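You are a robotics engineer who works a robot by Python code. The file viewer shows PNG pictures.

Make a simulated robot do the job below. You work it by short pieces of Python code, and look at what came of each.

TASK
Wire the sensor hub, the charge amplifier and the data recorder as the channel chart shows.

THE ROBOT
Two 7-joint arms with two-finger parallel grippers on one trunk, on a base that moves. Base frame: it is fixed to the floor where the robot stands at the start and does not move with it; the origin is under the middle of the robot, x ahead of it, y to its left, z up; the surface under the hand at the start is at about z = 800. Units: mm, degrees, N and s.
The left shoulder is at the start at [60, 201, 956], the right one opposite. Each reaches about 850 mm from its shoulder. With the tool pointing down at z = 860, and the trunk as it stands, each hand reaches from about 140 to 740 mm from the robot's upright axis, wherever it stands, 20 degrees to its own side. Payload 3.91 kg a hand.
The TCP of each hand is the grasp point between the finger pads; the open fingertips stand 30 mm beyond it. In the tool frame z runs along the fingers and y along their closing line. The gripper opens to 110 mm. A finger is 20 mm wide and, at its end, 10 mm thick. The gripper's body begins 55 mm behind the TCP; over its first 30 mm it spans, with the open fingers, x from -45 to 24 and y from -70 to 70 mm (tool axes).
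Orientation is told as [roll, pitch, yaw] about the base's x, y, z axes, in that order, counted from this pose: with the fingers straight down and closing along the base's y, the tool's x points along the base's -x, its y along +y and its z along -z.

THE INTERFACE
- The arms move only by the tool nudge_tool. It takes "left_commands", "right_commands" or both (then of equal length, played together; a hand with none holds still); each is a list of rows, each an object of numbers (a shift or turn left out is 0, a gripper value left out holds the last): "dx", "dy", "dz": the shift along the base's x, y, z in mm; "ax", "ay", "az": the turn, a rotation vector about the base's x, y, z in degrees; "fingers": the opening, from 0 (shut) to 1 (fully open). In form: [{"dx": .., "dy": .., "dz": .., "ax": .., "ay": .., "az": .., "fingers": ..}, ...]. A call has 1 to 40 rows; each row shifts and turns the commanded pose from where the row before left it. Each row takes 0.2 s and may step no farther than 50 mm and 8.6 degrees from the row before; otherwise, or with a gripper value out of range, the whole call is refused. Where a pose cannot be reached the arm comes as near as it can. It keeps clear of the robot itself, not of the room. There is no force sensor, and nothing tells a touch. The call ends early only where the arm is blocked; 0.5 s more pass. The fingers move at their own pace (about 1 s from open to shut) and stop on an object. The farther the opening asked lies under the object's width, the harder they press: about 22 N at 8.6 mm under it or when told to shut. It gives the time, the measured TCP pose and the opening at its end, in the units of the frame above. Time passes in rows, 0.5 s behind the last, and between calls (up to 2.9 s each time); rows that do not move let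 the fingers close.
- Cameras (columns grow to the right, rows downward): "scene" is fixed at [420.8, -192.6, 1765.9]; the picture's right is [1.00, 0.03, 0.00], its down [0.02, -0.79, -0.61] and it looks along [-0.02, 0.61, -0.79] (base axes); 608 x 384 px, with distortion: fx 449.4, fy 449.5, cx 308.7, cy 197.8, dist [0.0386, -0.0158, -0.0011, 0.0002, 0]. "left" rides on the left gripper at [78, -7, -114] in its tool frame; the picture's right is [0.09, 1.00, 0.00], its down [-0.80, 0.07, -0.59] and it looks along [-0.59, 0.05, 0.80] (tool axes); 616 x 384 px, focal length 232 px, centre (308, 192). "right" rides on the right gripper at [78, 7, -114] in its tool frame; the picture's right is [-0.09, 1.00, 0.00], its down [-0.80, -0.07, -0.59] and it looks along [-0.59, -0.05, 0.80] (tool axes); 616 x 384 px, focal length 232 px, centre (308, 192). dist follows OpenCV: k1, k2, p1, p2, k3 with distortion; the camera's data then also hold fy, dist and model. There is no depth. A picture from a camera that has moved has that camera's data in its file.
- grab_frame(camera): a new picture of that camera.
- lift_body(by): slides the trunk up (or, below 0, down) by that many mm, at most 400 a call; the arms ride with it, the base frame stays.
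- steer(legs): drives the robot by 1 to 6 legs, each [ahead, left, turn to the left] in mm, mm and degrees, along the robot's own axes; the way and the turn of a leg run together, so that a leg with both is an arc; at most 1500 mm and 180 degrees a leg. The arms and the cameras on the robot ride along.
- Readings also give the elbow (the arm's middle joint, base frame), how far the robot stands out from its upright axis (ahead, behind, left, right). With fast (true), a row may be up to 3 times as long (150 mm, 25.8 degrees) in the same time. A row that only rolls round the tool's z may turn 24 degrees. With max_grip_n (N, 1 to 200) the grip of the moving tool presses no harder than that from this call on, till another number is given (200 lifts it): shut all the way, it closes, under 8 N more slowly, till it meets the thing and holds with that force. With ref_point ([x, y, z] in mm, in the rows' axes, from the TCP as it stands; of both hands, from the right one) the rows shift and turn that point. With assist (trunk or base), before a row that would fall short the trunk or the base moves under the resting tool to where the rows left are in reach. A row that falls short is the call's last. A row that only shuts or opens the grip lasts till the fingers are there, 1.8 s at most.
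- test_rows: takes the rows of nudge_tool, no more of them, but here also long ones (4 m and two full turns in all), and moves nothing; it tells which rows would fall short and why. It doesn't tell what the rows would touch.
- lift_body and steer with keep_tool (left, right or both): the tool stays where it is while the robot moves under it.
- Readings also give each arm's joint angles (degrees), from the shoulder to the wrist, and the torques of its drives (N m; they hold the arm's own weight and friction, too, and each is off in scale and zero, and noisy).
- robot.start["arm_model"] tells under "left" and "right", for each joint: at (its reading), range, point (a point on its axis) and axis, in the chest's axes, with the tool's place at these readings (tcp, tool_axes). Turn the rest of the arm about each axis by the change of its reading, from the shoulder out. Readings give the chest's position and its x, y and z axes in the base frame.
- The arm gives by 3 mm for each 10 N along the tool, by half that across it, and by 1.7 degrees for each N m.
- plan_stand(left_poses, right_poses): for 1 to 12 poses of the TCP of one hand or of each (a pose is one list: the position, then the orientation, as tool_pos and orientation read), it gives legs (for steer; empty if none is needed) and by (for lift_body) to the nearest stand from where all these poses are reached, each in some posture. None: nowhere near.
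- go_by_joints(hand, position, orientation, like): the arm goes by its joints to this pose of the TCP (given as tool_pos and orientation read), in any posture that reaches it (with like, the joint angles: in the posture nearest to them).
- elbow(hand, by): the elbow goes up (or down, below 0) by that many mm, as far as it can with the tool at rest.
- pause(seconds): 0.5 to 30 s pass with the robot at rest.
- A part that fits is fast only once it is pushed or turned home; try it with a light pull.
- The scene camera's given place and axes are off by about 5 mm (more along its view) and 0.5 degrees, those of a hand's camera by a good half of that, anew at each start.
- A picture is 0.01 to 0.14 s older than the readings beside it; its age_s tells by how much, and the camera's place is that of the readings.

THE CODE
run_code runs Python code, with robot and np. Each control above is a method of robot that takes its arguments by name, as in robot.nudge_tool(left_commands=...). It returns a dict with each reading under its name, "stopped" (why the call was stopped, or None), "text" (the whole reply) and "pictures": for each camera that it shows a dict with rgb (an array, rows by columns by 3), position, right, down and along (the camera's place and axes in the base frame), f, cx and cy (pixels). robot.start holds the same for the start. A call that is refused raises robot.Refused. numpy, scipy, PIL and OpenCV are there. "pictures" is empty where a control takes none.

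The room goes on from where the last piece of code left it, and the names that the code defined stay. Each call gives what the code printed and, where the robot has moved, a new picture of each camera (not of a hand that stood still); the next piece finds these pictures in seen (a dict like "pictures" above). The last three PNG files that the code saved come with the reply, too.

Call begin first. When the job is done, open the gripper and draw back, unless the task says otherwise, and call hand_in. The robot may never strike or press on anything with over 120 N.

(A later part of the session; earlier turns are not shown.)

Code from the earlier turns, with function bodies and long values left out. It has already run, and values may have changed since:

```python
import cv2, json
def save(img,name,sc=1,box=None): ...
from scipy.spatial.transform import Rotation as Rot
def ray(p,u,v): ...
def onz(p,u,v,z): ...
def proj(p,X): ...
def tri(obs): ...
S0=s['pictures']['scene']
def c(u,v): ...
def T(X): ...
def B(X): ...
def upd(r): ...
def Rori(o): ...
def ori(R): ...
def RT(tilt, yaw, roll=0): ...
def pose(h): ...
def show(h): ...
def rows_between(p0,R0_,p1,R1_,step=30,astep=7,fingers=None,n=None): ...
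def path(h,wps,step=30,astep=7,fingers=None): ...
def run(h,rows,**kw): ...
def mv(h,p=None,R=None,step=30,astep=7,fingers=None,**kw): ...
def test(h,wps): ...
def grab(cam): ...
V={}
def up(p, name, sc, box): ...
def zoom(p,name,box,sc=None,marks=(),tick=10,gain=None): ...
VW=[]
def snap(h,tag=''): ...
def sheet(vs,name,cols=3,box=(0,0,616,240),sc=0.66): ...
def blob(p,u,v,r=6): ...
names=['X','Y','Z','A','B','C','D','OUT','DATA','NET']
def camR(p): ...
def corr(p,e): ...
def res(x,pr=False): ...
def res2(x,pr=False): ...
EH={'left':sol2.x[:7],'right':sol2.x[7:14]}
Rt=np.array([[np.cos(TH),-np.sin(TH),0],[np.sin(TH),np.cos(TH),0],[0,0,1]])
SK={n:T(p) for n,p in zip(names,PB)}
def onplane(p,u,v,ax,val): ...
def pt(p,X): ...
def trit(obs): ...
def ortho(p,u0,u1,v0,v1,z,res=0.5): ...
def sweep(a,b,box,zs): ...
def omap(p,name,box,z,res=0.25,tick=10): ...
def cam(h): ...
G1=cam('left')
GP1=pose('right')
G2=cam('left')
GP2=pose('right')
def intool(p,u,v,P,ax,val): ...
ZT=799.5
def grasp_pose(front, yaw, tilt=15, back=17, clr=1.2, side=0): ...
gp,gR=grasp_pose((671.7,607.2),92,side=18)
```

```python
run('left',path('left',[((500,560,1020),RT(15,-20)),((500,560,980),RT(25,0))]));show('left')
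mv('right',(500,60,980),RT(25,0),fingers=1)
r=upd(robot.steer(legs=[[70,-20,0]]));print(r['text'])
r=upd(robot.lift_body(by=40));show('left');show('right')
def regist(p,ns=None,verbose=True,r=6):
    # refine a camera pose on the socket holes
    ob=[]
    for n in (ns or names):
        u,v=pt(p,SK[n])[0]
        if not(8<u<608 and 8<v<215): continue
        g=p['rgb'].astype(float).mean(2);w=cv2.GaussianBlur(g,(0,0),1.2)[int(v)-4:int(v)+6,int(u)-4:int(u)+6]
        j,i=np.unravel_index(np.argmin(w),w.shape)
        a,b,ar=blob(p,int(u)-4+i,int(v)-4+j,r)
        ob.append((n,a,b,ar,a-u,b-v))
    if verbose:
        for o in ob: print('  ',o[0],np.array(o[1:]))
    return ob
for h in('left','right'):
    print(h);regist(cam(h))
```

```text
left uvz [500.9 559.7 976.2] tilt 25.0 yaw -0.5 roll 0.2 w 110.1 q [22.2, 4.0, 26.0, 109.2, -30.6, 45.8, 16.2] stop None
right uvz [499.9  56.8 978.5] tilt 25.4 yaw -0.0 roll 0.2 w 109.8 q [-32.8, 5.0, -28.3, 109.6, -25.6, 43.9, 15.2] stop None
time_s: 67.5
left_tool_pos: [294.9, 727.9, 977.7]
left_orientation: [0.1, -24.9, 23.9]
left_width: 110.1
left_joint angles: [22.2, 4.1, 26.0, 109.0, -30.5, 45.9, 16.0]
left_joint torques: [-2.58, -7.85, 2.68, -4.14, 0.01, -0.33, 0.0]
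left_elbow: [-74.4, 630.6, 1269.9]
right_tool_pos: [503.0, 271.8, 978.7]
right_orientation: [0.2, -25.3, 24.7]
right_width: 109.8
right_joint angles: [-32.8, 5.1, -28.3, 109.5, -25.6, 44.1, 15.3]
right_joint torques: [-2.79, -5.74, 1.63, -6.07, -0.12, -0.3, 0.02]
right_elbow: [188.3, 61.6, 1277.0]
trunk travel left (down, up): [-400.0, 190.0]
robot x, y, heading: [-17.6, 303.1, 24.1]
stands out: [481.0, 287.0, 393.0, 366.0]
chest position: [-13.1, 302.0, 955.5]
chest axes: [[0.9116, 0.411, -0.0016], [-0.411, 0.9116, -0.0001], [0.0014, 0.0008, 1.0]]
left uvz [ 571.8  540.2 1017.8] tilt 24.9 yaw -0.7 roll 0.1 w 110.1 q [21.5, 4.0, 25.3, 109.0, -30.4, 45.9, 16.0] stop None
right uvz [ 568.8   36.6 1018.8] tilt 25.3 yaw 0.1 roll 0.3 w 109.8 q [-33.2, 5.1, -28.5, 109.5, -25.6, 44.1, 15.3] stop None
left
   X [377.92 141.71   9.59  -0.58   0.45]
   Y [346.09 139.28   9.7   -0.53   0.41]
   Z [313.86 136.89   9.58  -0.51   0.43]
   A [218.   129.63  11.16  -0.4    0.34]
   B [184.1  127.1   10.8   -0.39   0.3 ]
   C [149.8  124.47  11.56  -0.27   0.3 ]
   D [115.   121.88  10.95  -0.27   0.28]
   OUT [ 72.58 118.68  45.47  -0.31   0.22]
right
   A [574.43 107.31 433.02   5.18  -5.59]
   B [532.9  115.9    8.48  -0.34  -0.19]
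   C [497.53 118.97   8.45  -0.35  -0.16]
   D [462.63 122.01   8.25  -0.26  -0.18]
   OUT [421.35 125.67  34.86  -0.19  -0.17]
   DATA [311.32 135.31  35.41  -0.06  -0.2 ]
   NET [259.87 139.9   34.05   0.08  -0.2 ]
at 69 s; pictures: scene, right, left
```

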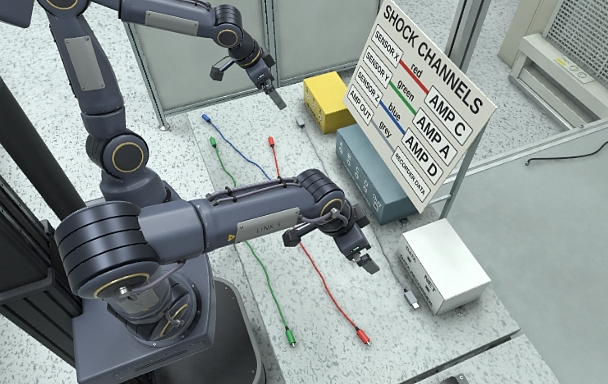

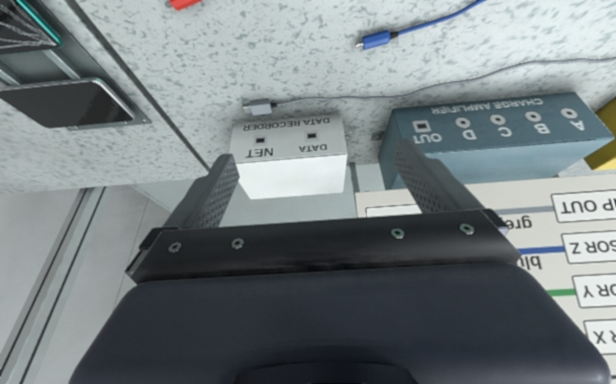

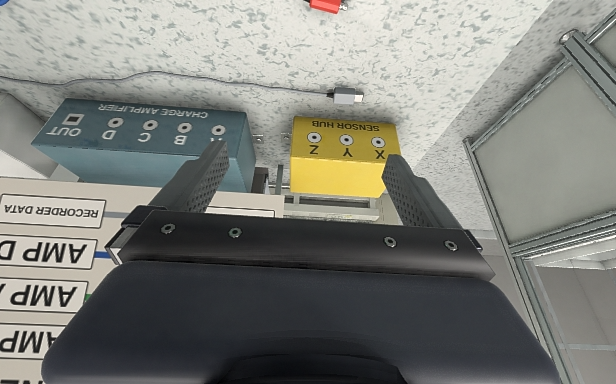

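```python
def fine(h,p,R,tol=0.6,it=3,**kw):
    for i in range(it):
        p0,R0_=pose(h)
        if np.linalg.norm(p0-p)<tol and np.degrees(Rot.from_matrix(R@R0_.T).magnitude())<0.4: break
        run(h,rows_between(p0,R0_,p,R,10,3)+[{'dx':0}],**kw)
    show(h)
wps=[((600,570,960),RT(15,45)),(gp+[-10,0,70],gR)]
test('left',wps+[(gp,gR)])
run('left',path('left',wps,fingers=60/110));show('left')
fine('left',gp+[0,0,40],gR)
L=cam('left')
def boxpts(front,yaw,L_,W,H,z0):
    hd=np.array([np.cos(np.radians(yaw)),np.sin(np.radians(yaw)),0]);lf=np.array([-hd[1],hd[0],0]);f=np.r_[front[:2],z0]
    return np.array([f-hd*a+lf*b*W/2+[0,0,c_*H] for a in(0,L_) for b in(-1,1) for c_ in(0,1)])
zoom(L,'a.png',(200,70,400,215),marks=pt(L,boxpts((671.7,607.2),92,30,18,12,ZT)));
```

```text
every row is in reach
left uvz [643.1 583.  900.8] tilt 15.0 yaw 92.2 roll 0.1 w 60.0 q [6.0, 36.5, 6.9, 83.6, -43.1, 67.6, 112.1] stop None
left uvz [654.1 583.2 872.2] tilt 15.0 yaw 92.0 roll 0.0 w 60.0 q [6.4, 40.4, 5.8, 82.2, -43.9, 64.7, 112.6] stop None
at 74 s; pictures: scene, left, a.png
```

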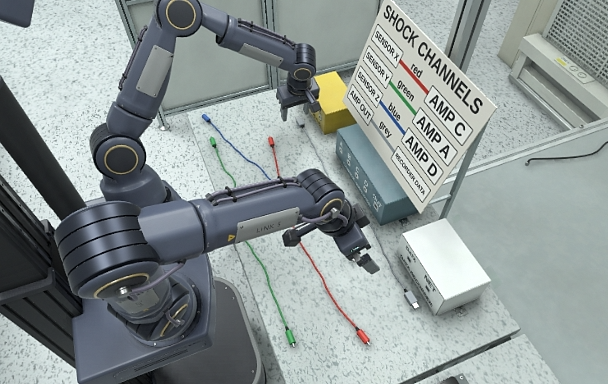

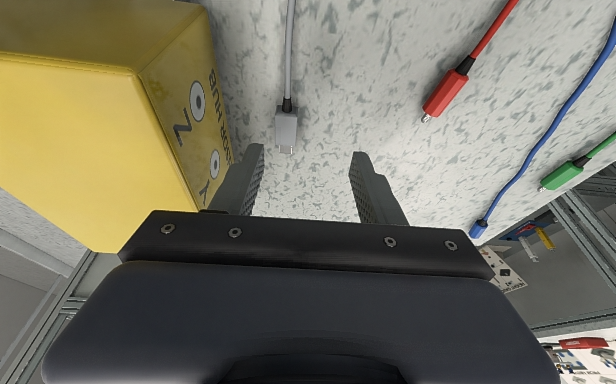

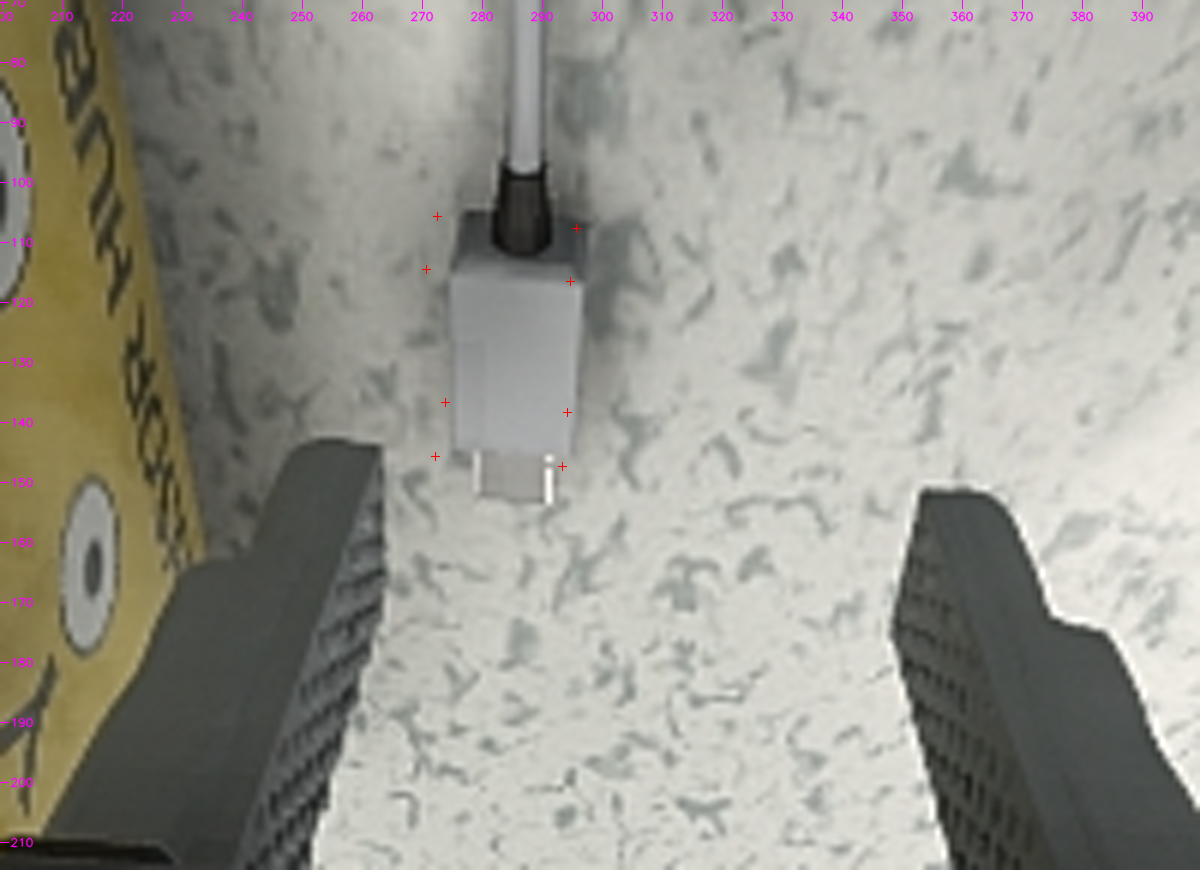

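```python
cs=np.array([onplane(L,*q,2,811.5) for q in [(274.7,115.5),(297,116.8),(295.3,145.5),(275.7,144.3),(278.7,152.3),(292,153.3)]]);print(cs)
P=pose('left')
for q,y in [((263.3,144.2),-30),((264,168),-30),((353,151.5),30),((348.3,175.5),30)]:
    print(intool(L,*q,P,2,30),intool(L,*q,P,1,y))
print('cam in tool',P[1].T@(T(L['position'])-P[0]))
regist(L,['Y','Z'])
```

```text
[[678.66 578.1  811.5 ]
 [661.97 576.96 811.5 ]
 [661.11 604.74 811.5 ]
 [677.61 605.74 811.5 ]
 [674.91 614.34 811.5 ]
 [663.31 613.87 811.5 ]]
[ 10.32 -28.95  30.  ] [  7.33 -30.    36.25]
[ -8.53 -28.94  30.  ] [-12.36 -30.    36.3 ]
[10.3  33.21 30.  ] [16.28 30.   17.51]
[-9.5  33.72 30.  ] [-0.73 30.   15.71]
cam in tool [  80.39   -4.42 -116.42]
   Y [215.09 164.31  17.64   1.8   -1.76]
   Z [198.19 101.7   46.7    2.35  -2.78]
at 74 s; pictures: none, as the robot has not moved
```

```python
Rold=Rot.from_euler('z',24,degrees=True).as_matrix()
for v in VW[9:18]:
    tp=Rold@v['tp'];tR=Rold@v['tR']
    print(tR.T@(v['position']-tp),np.round(Rot.from_matrix(tR.T@camR(v)).as_euler('xyz',degrees=True),2))
for k in range(3):
    upd(robot.pause(seconds=0.5));v=snap('left');P=pose('left')
    print('L',P[0],P[1].T@(T(v['position'])-P[0]),np.round(Rot.from_matrix(P[1].T@Rt.T@camR(v)).as_euler('xyz',degrees=True),2),v['position'],v['right'])
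print(L['position'])
```

```text
[  79.11    7.07 -113.94] [-36.58   0.02  95.08]
[  79.87    7.59 -113.02] [-36.44  -0.07  95.07]
[  78.88    8.35 -113.76] [-36.54   0.01  95.08]
[  78.98    7.58 -114.28] [-36.53  -0.19  95.17]
[  78.69    8.45 -112.24] [-36.4    0.09  95.14]
[  80.67    7.54 -114.12] [-36.41  -0.16  95.11]
[  79.44    7.54 -111.67] [-36.5    0.01  95.05]
[  79.49    6.62 -114.18] [-36.55   0.    95.01]
[  78.53    8.1  -112.07] [-36.49   0.04  95.08]
L [653.93 583.08 871.9 ] [  79.03   -5.88 -115.28] [-36.47   0.02  84.97] [404.6 710.1 962.8] [-0.85 -0.52 -0.02]
L [653.93 583.08 871.9 ] [  79.03   -5.88 -115.28] [-36.47   0.02  84.97] [404.6 710.1 962.8] [-0.85 -0.52 -0.02]
L [653.93 583.08 871.9 ] [  79.03   -5.88 -115.28] [-36.47   0.02  84.98] [404.6 710.1 962.8] [-0.85 -0.52 -0.02]
[404.11 708.21 963.85]
at 76 s; pictures: scene
```

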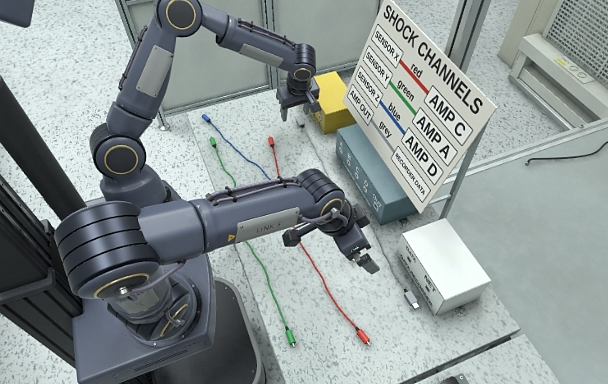

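```python
def rel(h,d=(0,0,0),rv=(0,0,0),n=None,fingers=None,hold=1,step=8,quiet=False,**kw):
    d=B(d);rv=B(rv)
    if n is None: n=int(max(1,np.ceil(np.linalg.norm(d)/step),np.ceil(np.linalg.norm(rv)/4)))
    row={k:float(v) for k,v in zip(('dx','dy','dz','ax','ay','az'),np.r_[d,rv]/n)}
    if fingers is not None: row['fingers']=float(fingers)
    r=run(h,[dict(row) for _ in range(n)]+[{'dx':0.}]*hold,**kw)
    if not quiet: show(h)
    return r
rel('left',(0.5,-1.5,-32))
L=cam('left');print(T(L['position']))
rel('left',(0,0,832.5-pose('left')[0][2]),step=3)
L2=cam('left');print(T(L2['position']))
zoom(L2,'a.png',(200,70,400,215));
```

```text
left uvz [655.6 582.1 842. ] tilt 15.0 yaw 92.0 roll 0.0 w 60.0 q [7.6, 43.7, 5.9, 83.1, -46.1, 61.1, 114.9] stop None
[663.61 474.72 931.65]
left uvz [654.9 581.6 832.4] tilt 15.1 yaw 92.0 roll 0.0 w 60.1 q [7.7, 44.5, 5.4, 83.6, -46.5, 59.8, 115.6] stop None
[661.83 475.64 922.04]
at 78 s; pictures: scene, left, a.png
```

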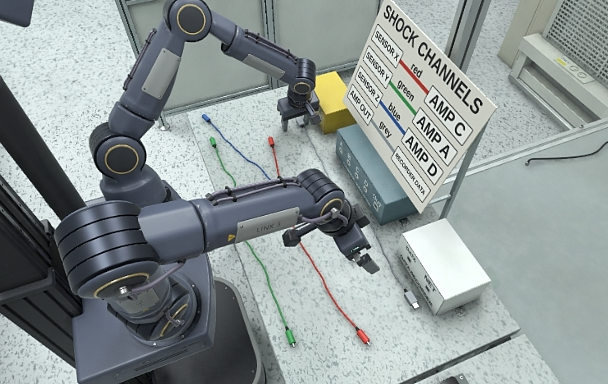

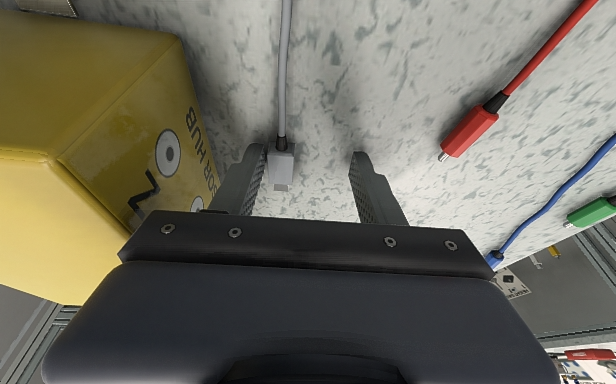

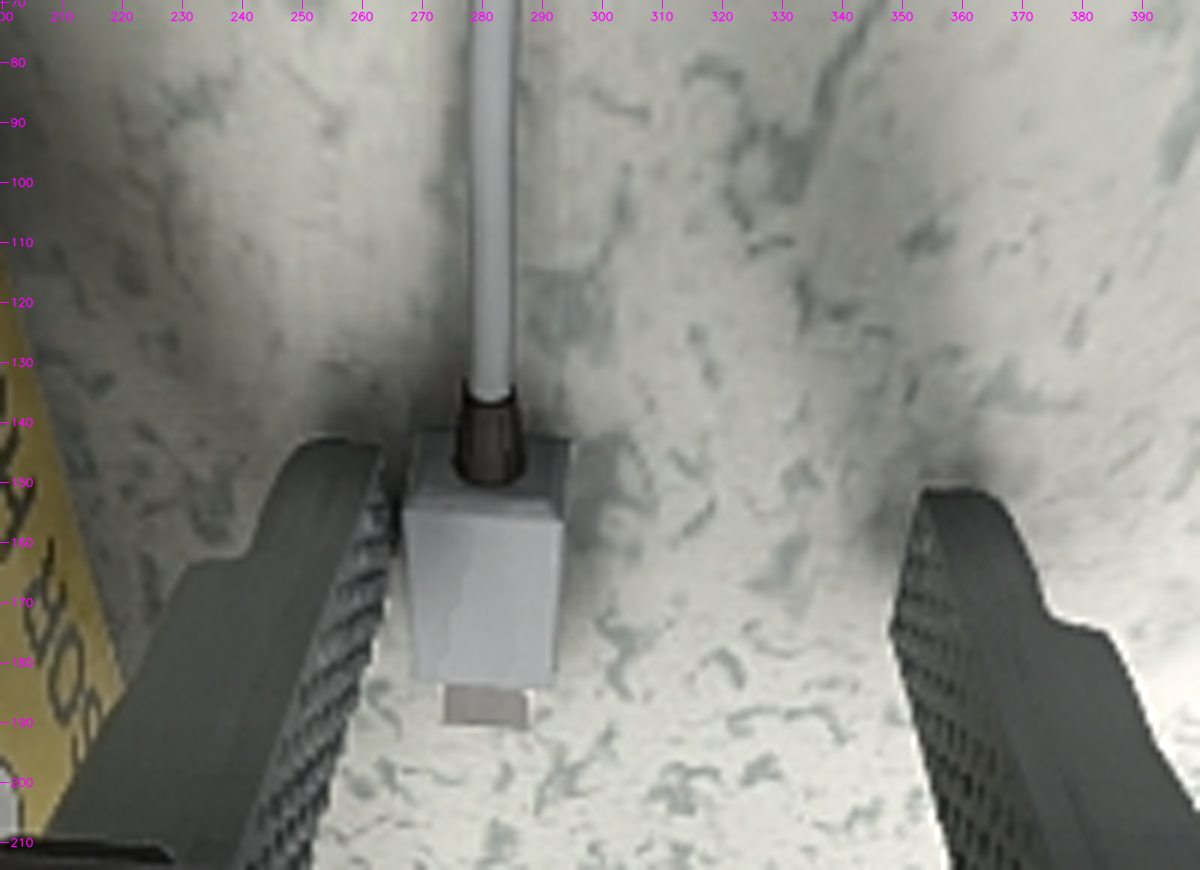

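```python
rows=[{'fingers':w/110} for w in (54,48,42,36,30,24,20)]+[{'fingers':0.0}]+[{'dx':0.}]*2
run('left',rows);show('left')
L3=cam('left')
zoom(L3,'a.png',(250,110,370,215),gain=1.3);
```

```text
left uvz [654.9 580.2 832.6] tilt 15.1 yaw 92.0 roll 0.1 w 16.2 q [7.6, 44.6, 5.3, 83.4, -46.4, 60.0, 115.6] stop None
at 82 s; pictures: scene, left, a.png
```

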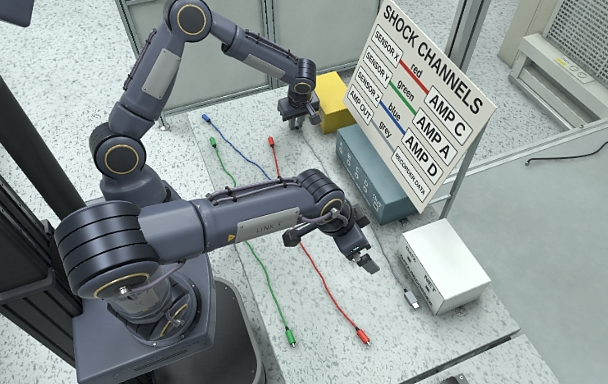

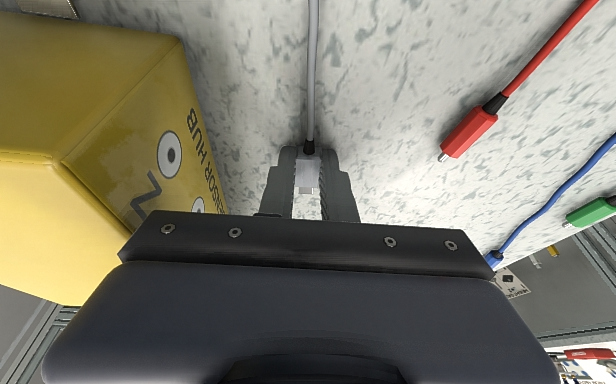

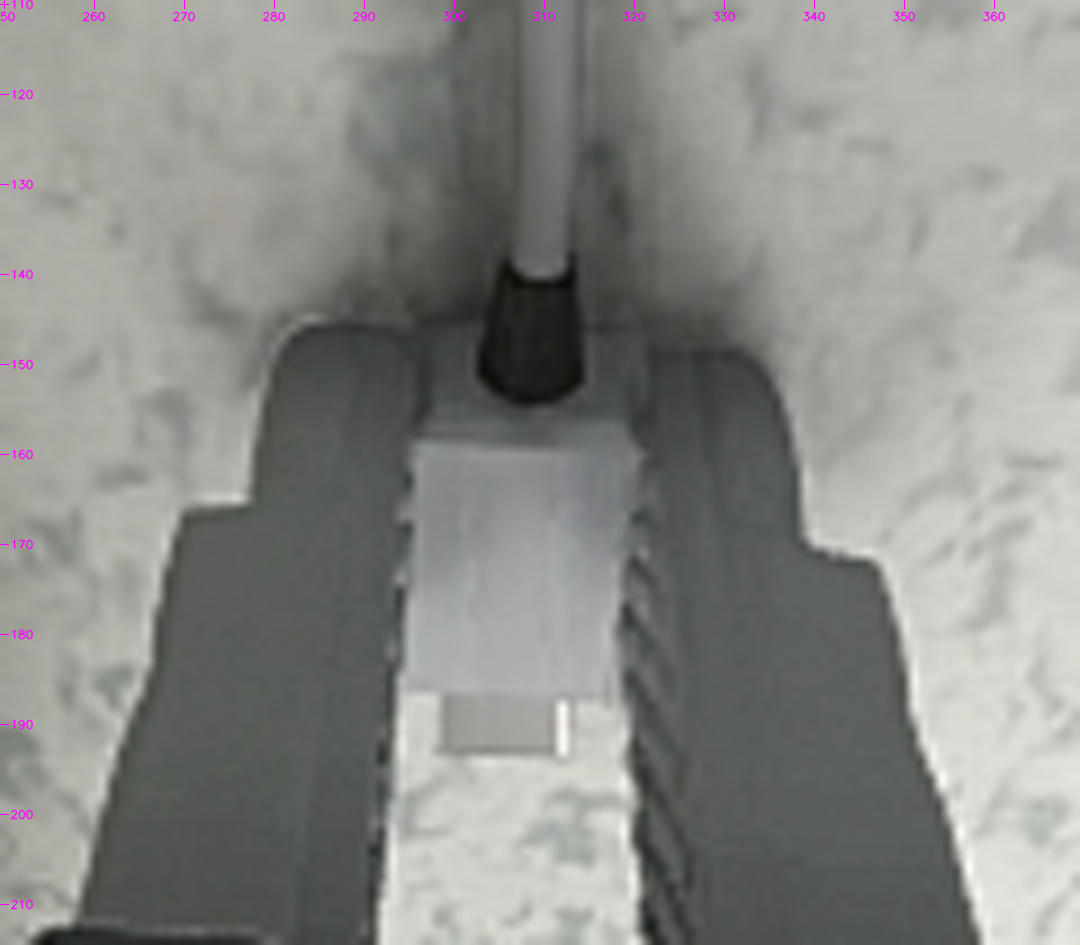

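```python
mv('right',(560,-110,930),RT(22,25))
rel('left',(-5,-10,50),step=12)
L4=cam('left')
test('left',[((600,490,1050),RT(15,92)),((500,380,1150),RT(15,92)),((420,270,1200),RT(15,80)),((340,300,1240),RT(15,80))])
zoom(L4,'a.png',(250,110,370,215),gain=1.3);
```

```text
right uvz [ 557.6 -111.1  929.7] tilt 21.9 yaw 24.8 roll 0.0 w 109.8 q [2.9, 14.6, -28.9, 103.1, 12.2, 42.2, -65.8] stop None
left uvz [650.6 570.4 880.5] tilt 15.1 yaw 92.0 roll 0.1 w 15.9 q [5.0, 39.5, 6.2, 83.6, -43.9, 65.5, 114.2] stop None
left hand would fall short: row 15, 16 (row 15: joint 6 at its end (1 is at the shoulder); short by 5.0 mm and 0.0 degrees; the last pose is in reach with the trunk moved by 50.0 mm; with assist the robot looks for a place from which the rows are in reach)
at 85 s; pictures: scene, right, left, a.png
```

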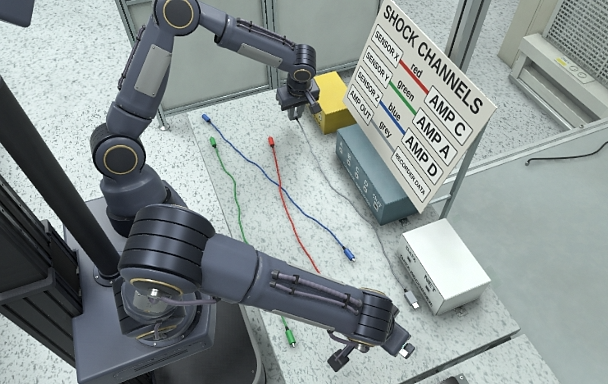

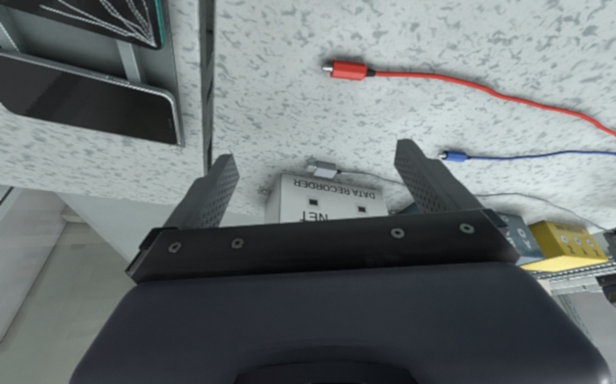

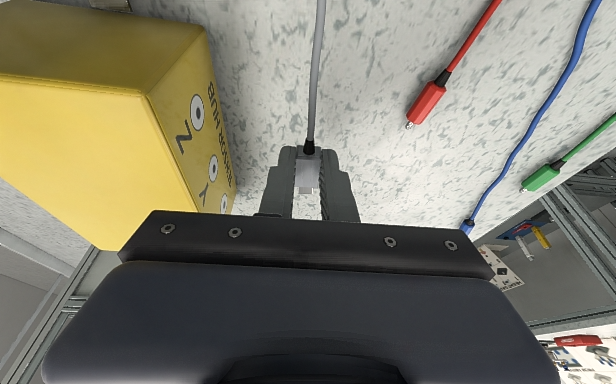

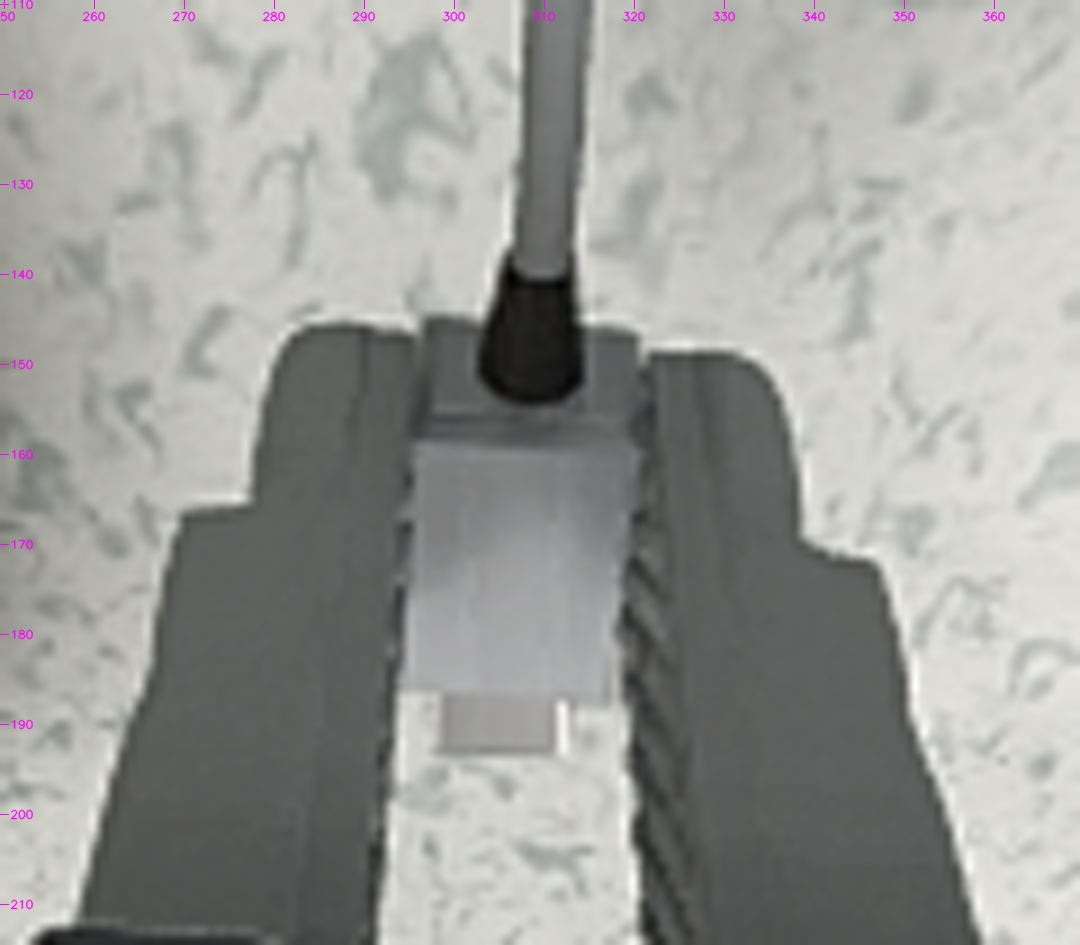

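```python
w=[((610,510,1000),RT(15,92)),((520,440,1100),RT(15,92)),((420,370,1120),RT(15,92))]
test('left',w+[((320,420,1120),RT(15,92))])
run('left',path('left',w,step=20));show('left')
```

```text
every row is in reach
left uvz [ 418.9  368.2 1121.5] tilt 15.2 yaw 92.0 roll 0.1 w 15.9 q [-28.1, 11.2, 22.0, 95.0, -25.7, 102.8, 143.8] stop None
at 90 s; pictures: scene, left
```

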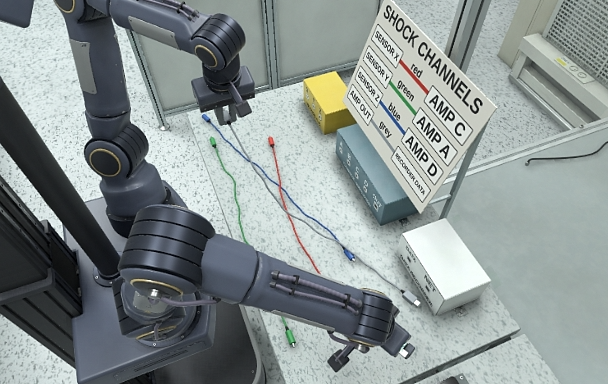

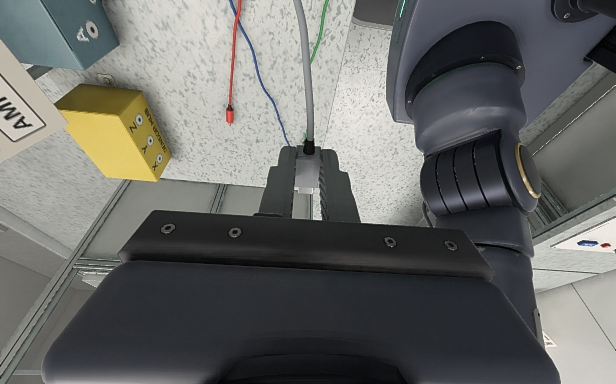

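```python
Ra=cam('right')
mv('left',(365,385,1125),None,step=10)
Rb=cam('right')
mv('left',(340,395,1125),None,step=8)
Rc=cam('right')
sheet([Ra,Rb,Rc],'a.png',1,box=(250,100,616,230),sc=3)
```

```text
left uvz [ 363.3  385.6 1123.9] tilt 15.1 yaw 92.0 roll 0.0 w 15.9 q [-29.7, 2.4, 23.5, 102.8, -21.2, 103.9, 146.1] stop None
left uvz [ 342.1  397.  1126.9] tilt 15.2 yaw 92.0 roll 0.1 w 15.9 q [-30.2, -1.6, 24.0, 105.4, -19.3, 105.1, 146.2] stop None
at 93 s; pictures: scene, left, a.png
```

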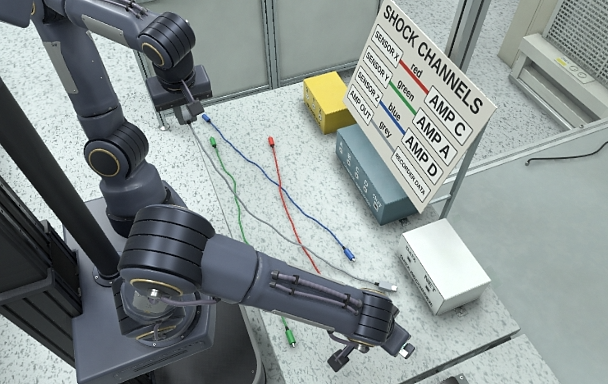

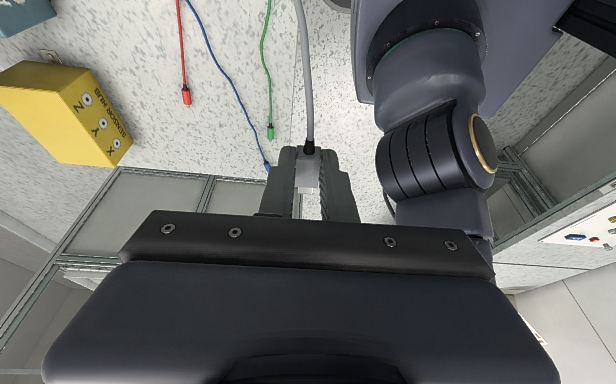

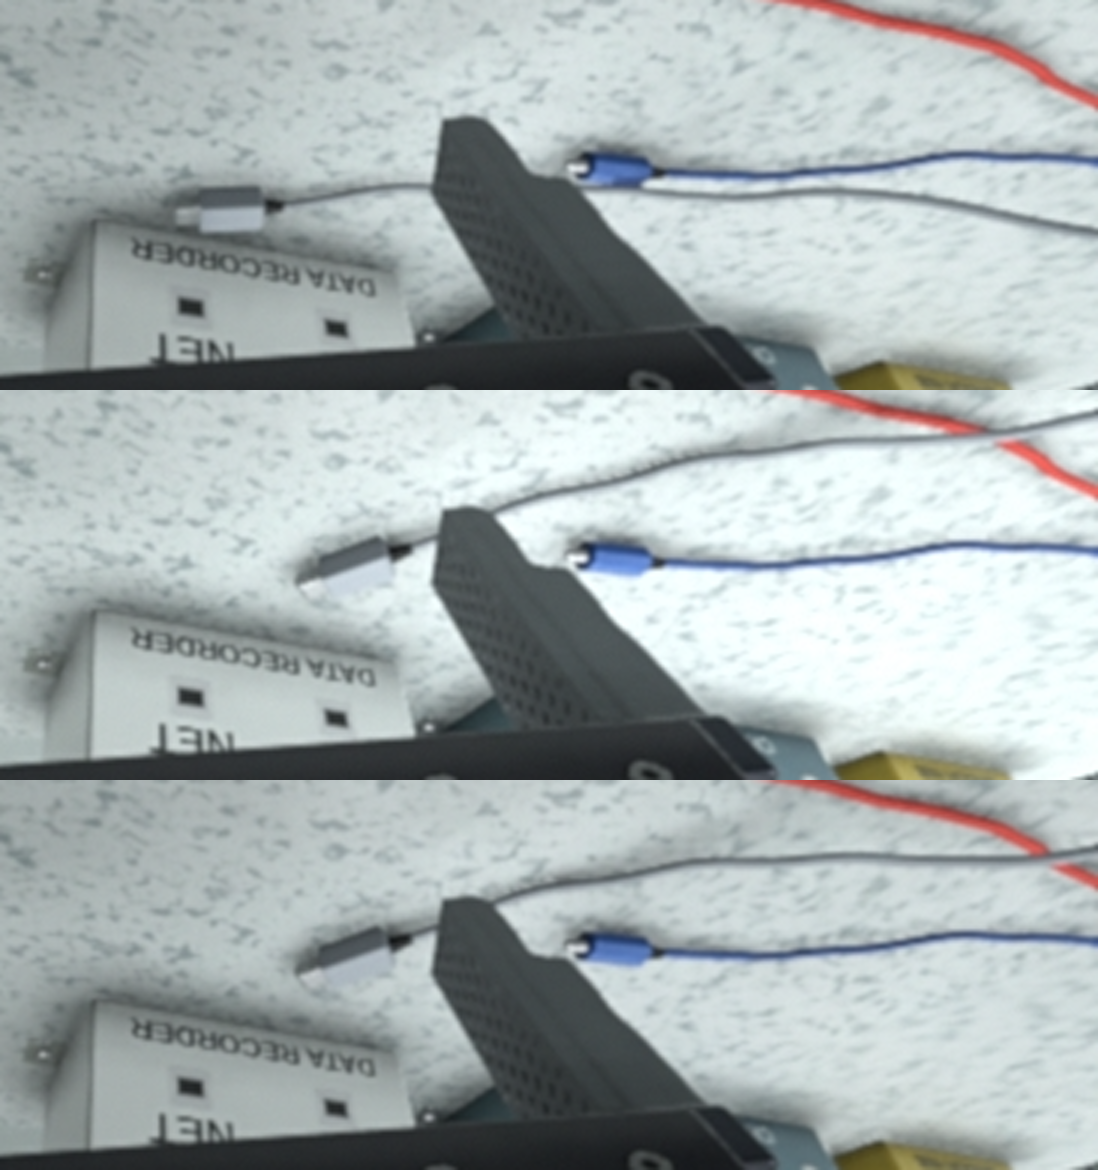

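```python
g2=onplane(Rc,250+410/3,100+(941-780)/3,2,805.5);print(g2,onplane(Rc,250+303/3,100+(975-780)/3,2,805.5))
rear=pose('left')[0]+[0,-15,-27];Rr=np.linalg.norm(rear-g2);print(Rr)
w=[]
for az,z in [(30,1130),(20,1130),(10,1130),(0,1120),(-4,1100)]:
    hz=np.sqrt((Rr+3)**2-(z-27-805.5)**2);w.append((np.array([g2[0]-hz*np.sin(np.radians(az)),g2[1]+hz*np.cos(np.radians(az))+15,z]),RT(15,92)));print(w[-1][0])
test('left',w)
run('left',path('left',w,step=20));show('left')
Rd=cam('right');sheet([Rc,Rd],'a.png',1,box=(250,100,616,230),sc=3)
```

```text
[634.09  28.54 805.5 ] [669.91  -5.09 805.5 ]
544.8940479860436
[ 404.04  441.99 1130.  ]
[ 476.73  475.88 1130.  ]
[ 554.19  496.64 1130.  ]
[ 634.09  509.94 1120.  ]
[ 667.44  520.53 1100.  ]
every row is in reach
left uvz [ 667.1  520.2 1099.9] tilt 14.9 yaw 92.1 roll -0.3 w 15.9 q [-8.6, 35.1, 8.6, 54.4, -38.8, 99.8, 104.7] stop None
at 98 s; pictures: scene, left, a.png
```

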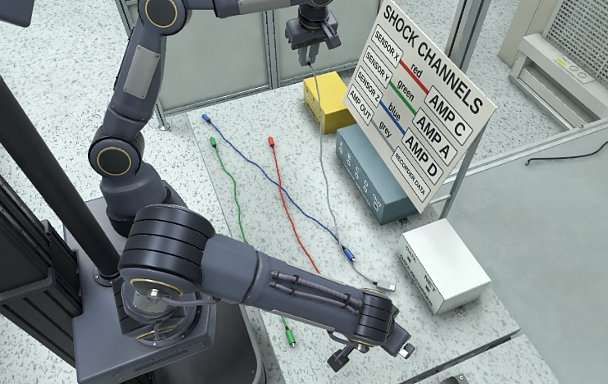

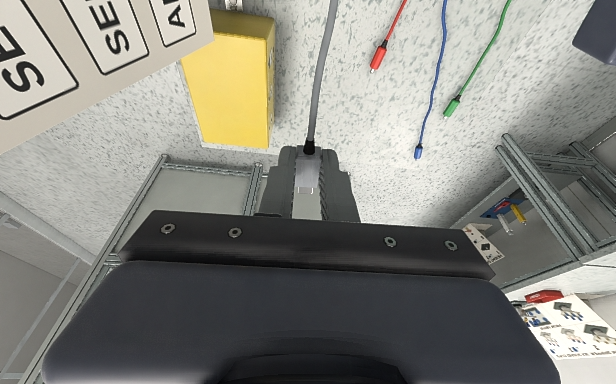

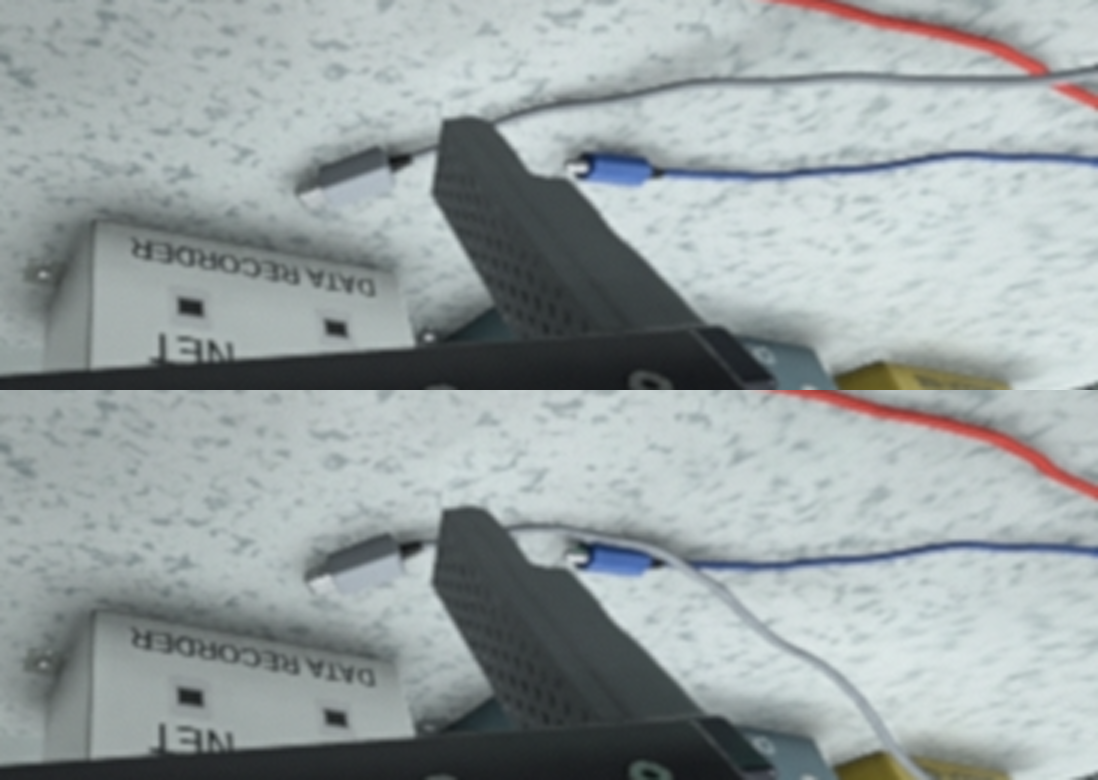

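```python
w=[((665,470,1170),RT(20,80)),((665,425,1225),RT(25,60))]
t=test('left',w)
if 'every row' in t['text']:
    run('left',path('left',w,step=12));show('left')
Re=cam('right');sheet([Rd,Re],'a.png',1,box=(250,100,616,230),sc=3)
```

```text
every row is in reach
left uvz [ 666.2  426.2 1224.6] tilt 24.8 yaw 60.1 roll 0.5 w 15.9 q [-27.3, 41.0, 8.9, 32.2, -52.1, 112.6, 74.2] stop None
at 102 s; pictures: scene, left, a.png
```

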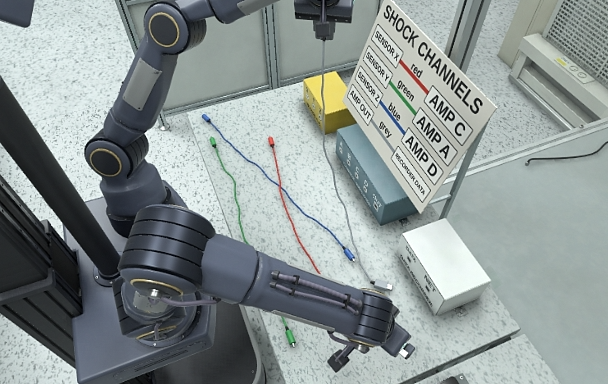

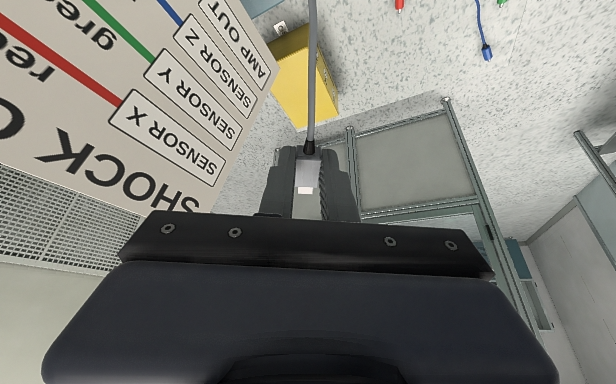

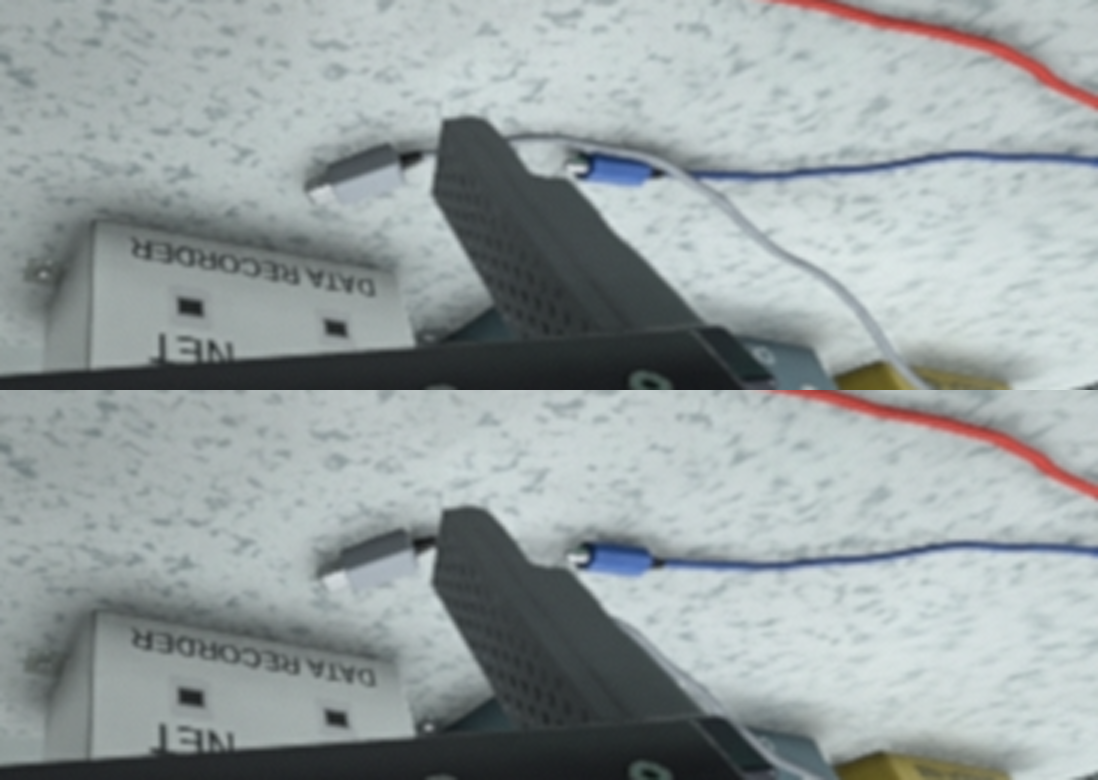

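```python
w=[((675,480,1120),RT(18,70)),((678,500,1000),RT(15,60)),((675,470,930),RT(15,30)),((655,350,900),RT(15,0)),((648,200,871.5),RT(15,0))]
t=test('left',w)
if 'every row' in t['text']:
    run('left',path('left',w,step=20));show('left')
L=cam('left');regist(L)
zoom(L,'a.png',(230,110,390,215));
```

```text
every row is in reach
left uvz [647.9 201.5 871.6] tilt 14.9 yaw -0.3 roll -0.3 w 15.9 q [-20.5, 58.2, 22.9, 77.2, -54.3, 58.5, 64.7] stop None
   OUT [300.61 212.45 114.7    0.33  -0.89]
   DATA [116.61 200.41 135.55  -0.48  -0.84]
   NET [ 22.8  194.32 143.61  -0.79  -0.84]
at 109 s; pictures: scene, left, a.png
```

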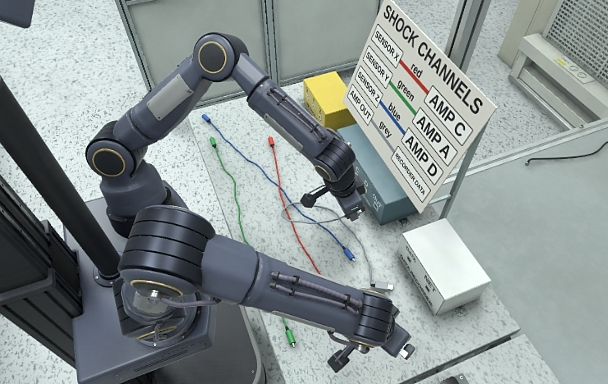

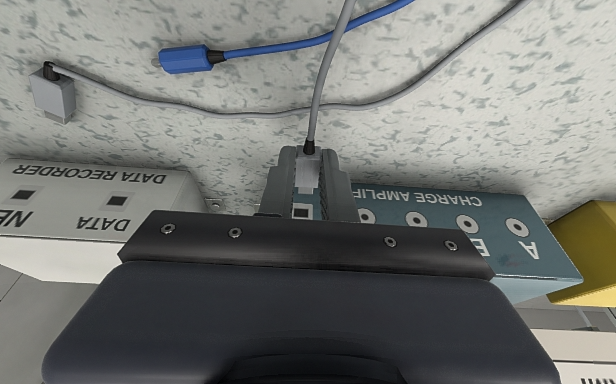

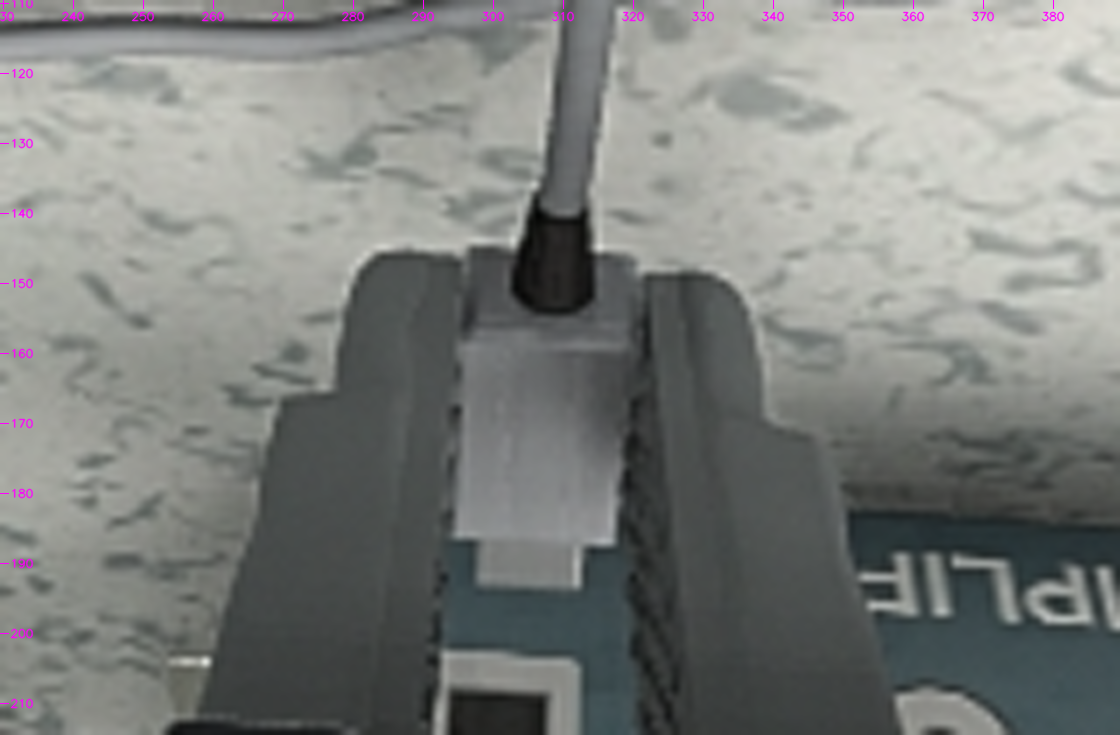

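```python
w=[((590,0,920),RT(35,65)),((655,100,868),RT(45,80))]
t=test('right',w)
if 'every row' in t['text']:
    run('right',path('right',w,step=20,fingers=75/110));show('right')
rel('left',(22,0,0))
L=cam('left');R=cam('right');regist(L);regist(R)
zoom(L,'a.png',(260,130,360,215));zoom(R,'b.png',(220,130,340,215));
```

```text
every row is in reach
right uvz [656.9 101.9 867.6] tilt 45.2 yaw 80.3 roll 0.1 w 74.5 q [10.8, 42.3, -2.7, 86.2, 33.8, 55.3, -115.3] stop None
left uvz [667.6 199.9 871.6] tilt 15.1 yaw -0.4 roll -0.4 w 15.9 q [-20.2, 60.4, 22.8, 72.1, -53.6, 59.8, 61.4] stop None
   B [483.33 212.18  34.14   1.11  -1.91]
   C [428.4  208.33  35.67   0.87  -1.88]
   D [372.22 204.42  36.98   0.75  -1.87]
   OUT [303.11 199.64 132.7    0.55  -1.88]
   DATA [102.89 186.   148.14  -0.42  -1.64]
   X [325.83 207.28   8.62  -4.78  -0.35]
   Y [325.83 207.28   8.62  -2.37   0.68]
   Z [320.28 199.46  50.3   -5.11  -5.95]
   A [320.35 199.23  62.75   6.51  -1.24]
   B [317.06 200.24 367.73   9.06   2.24]
   C [295.1  188.48 418.55  -5.6   -6.38]
   D [284.24 186.08 348.89  -6.74  -4.63]
   OUT [273.84 183.41  28.75  -0.52  -0.23]
   DATA [117.88 120.92  57.23  -4.28   2.16]
at 114 s; pictures: scene, right, left, a.png, b.png
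```

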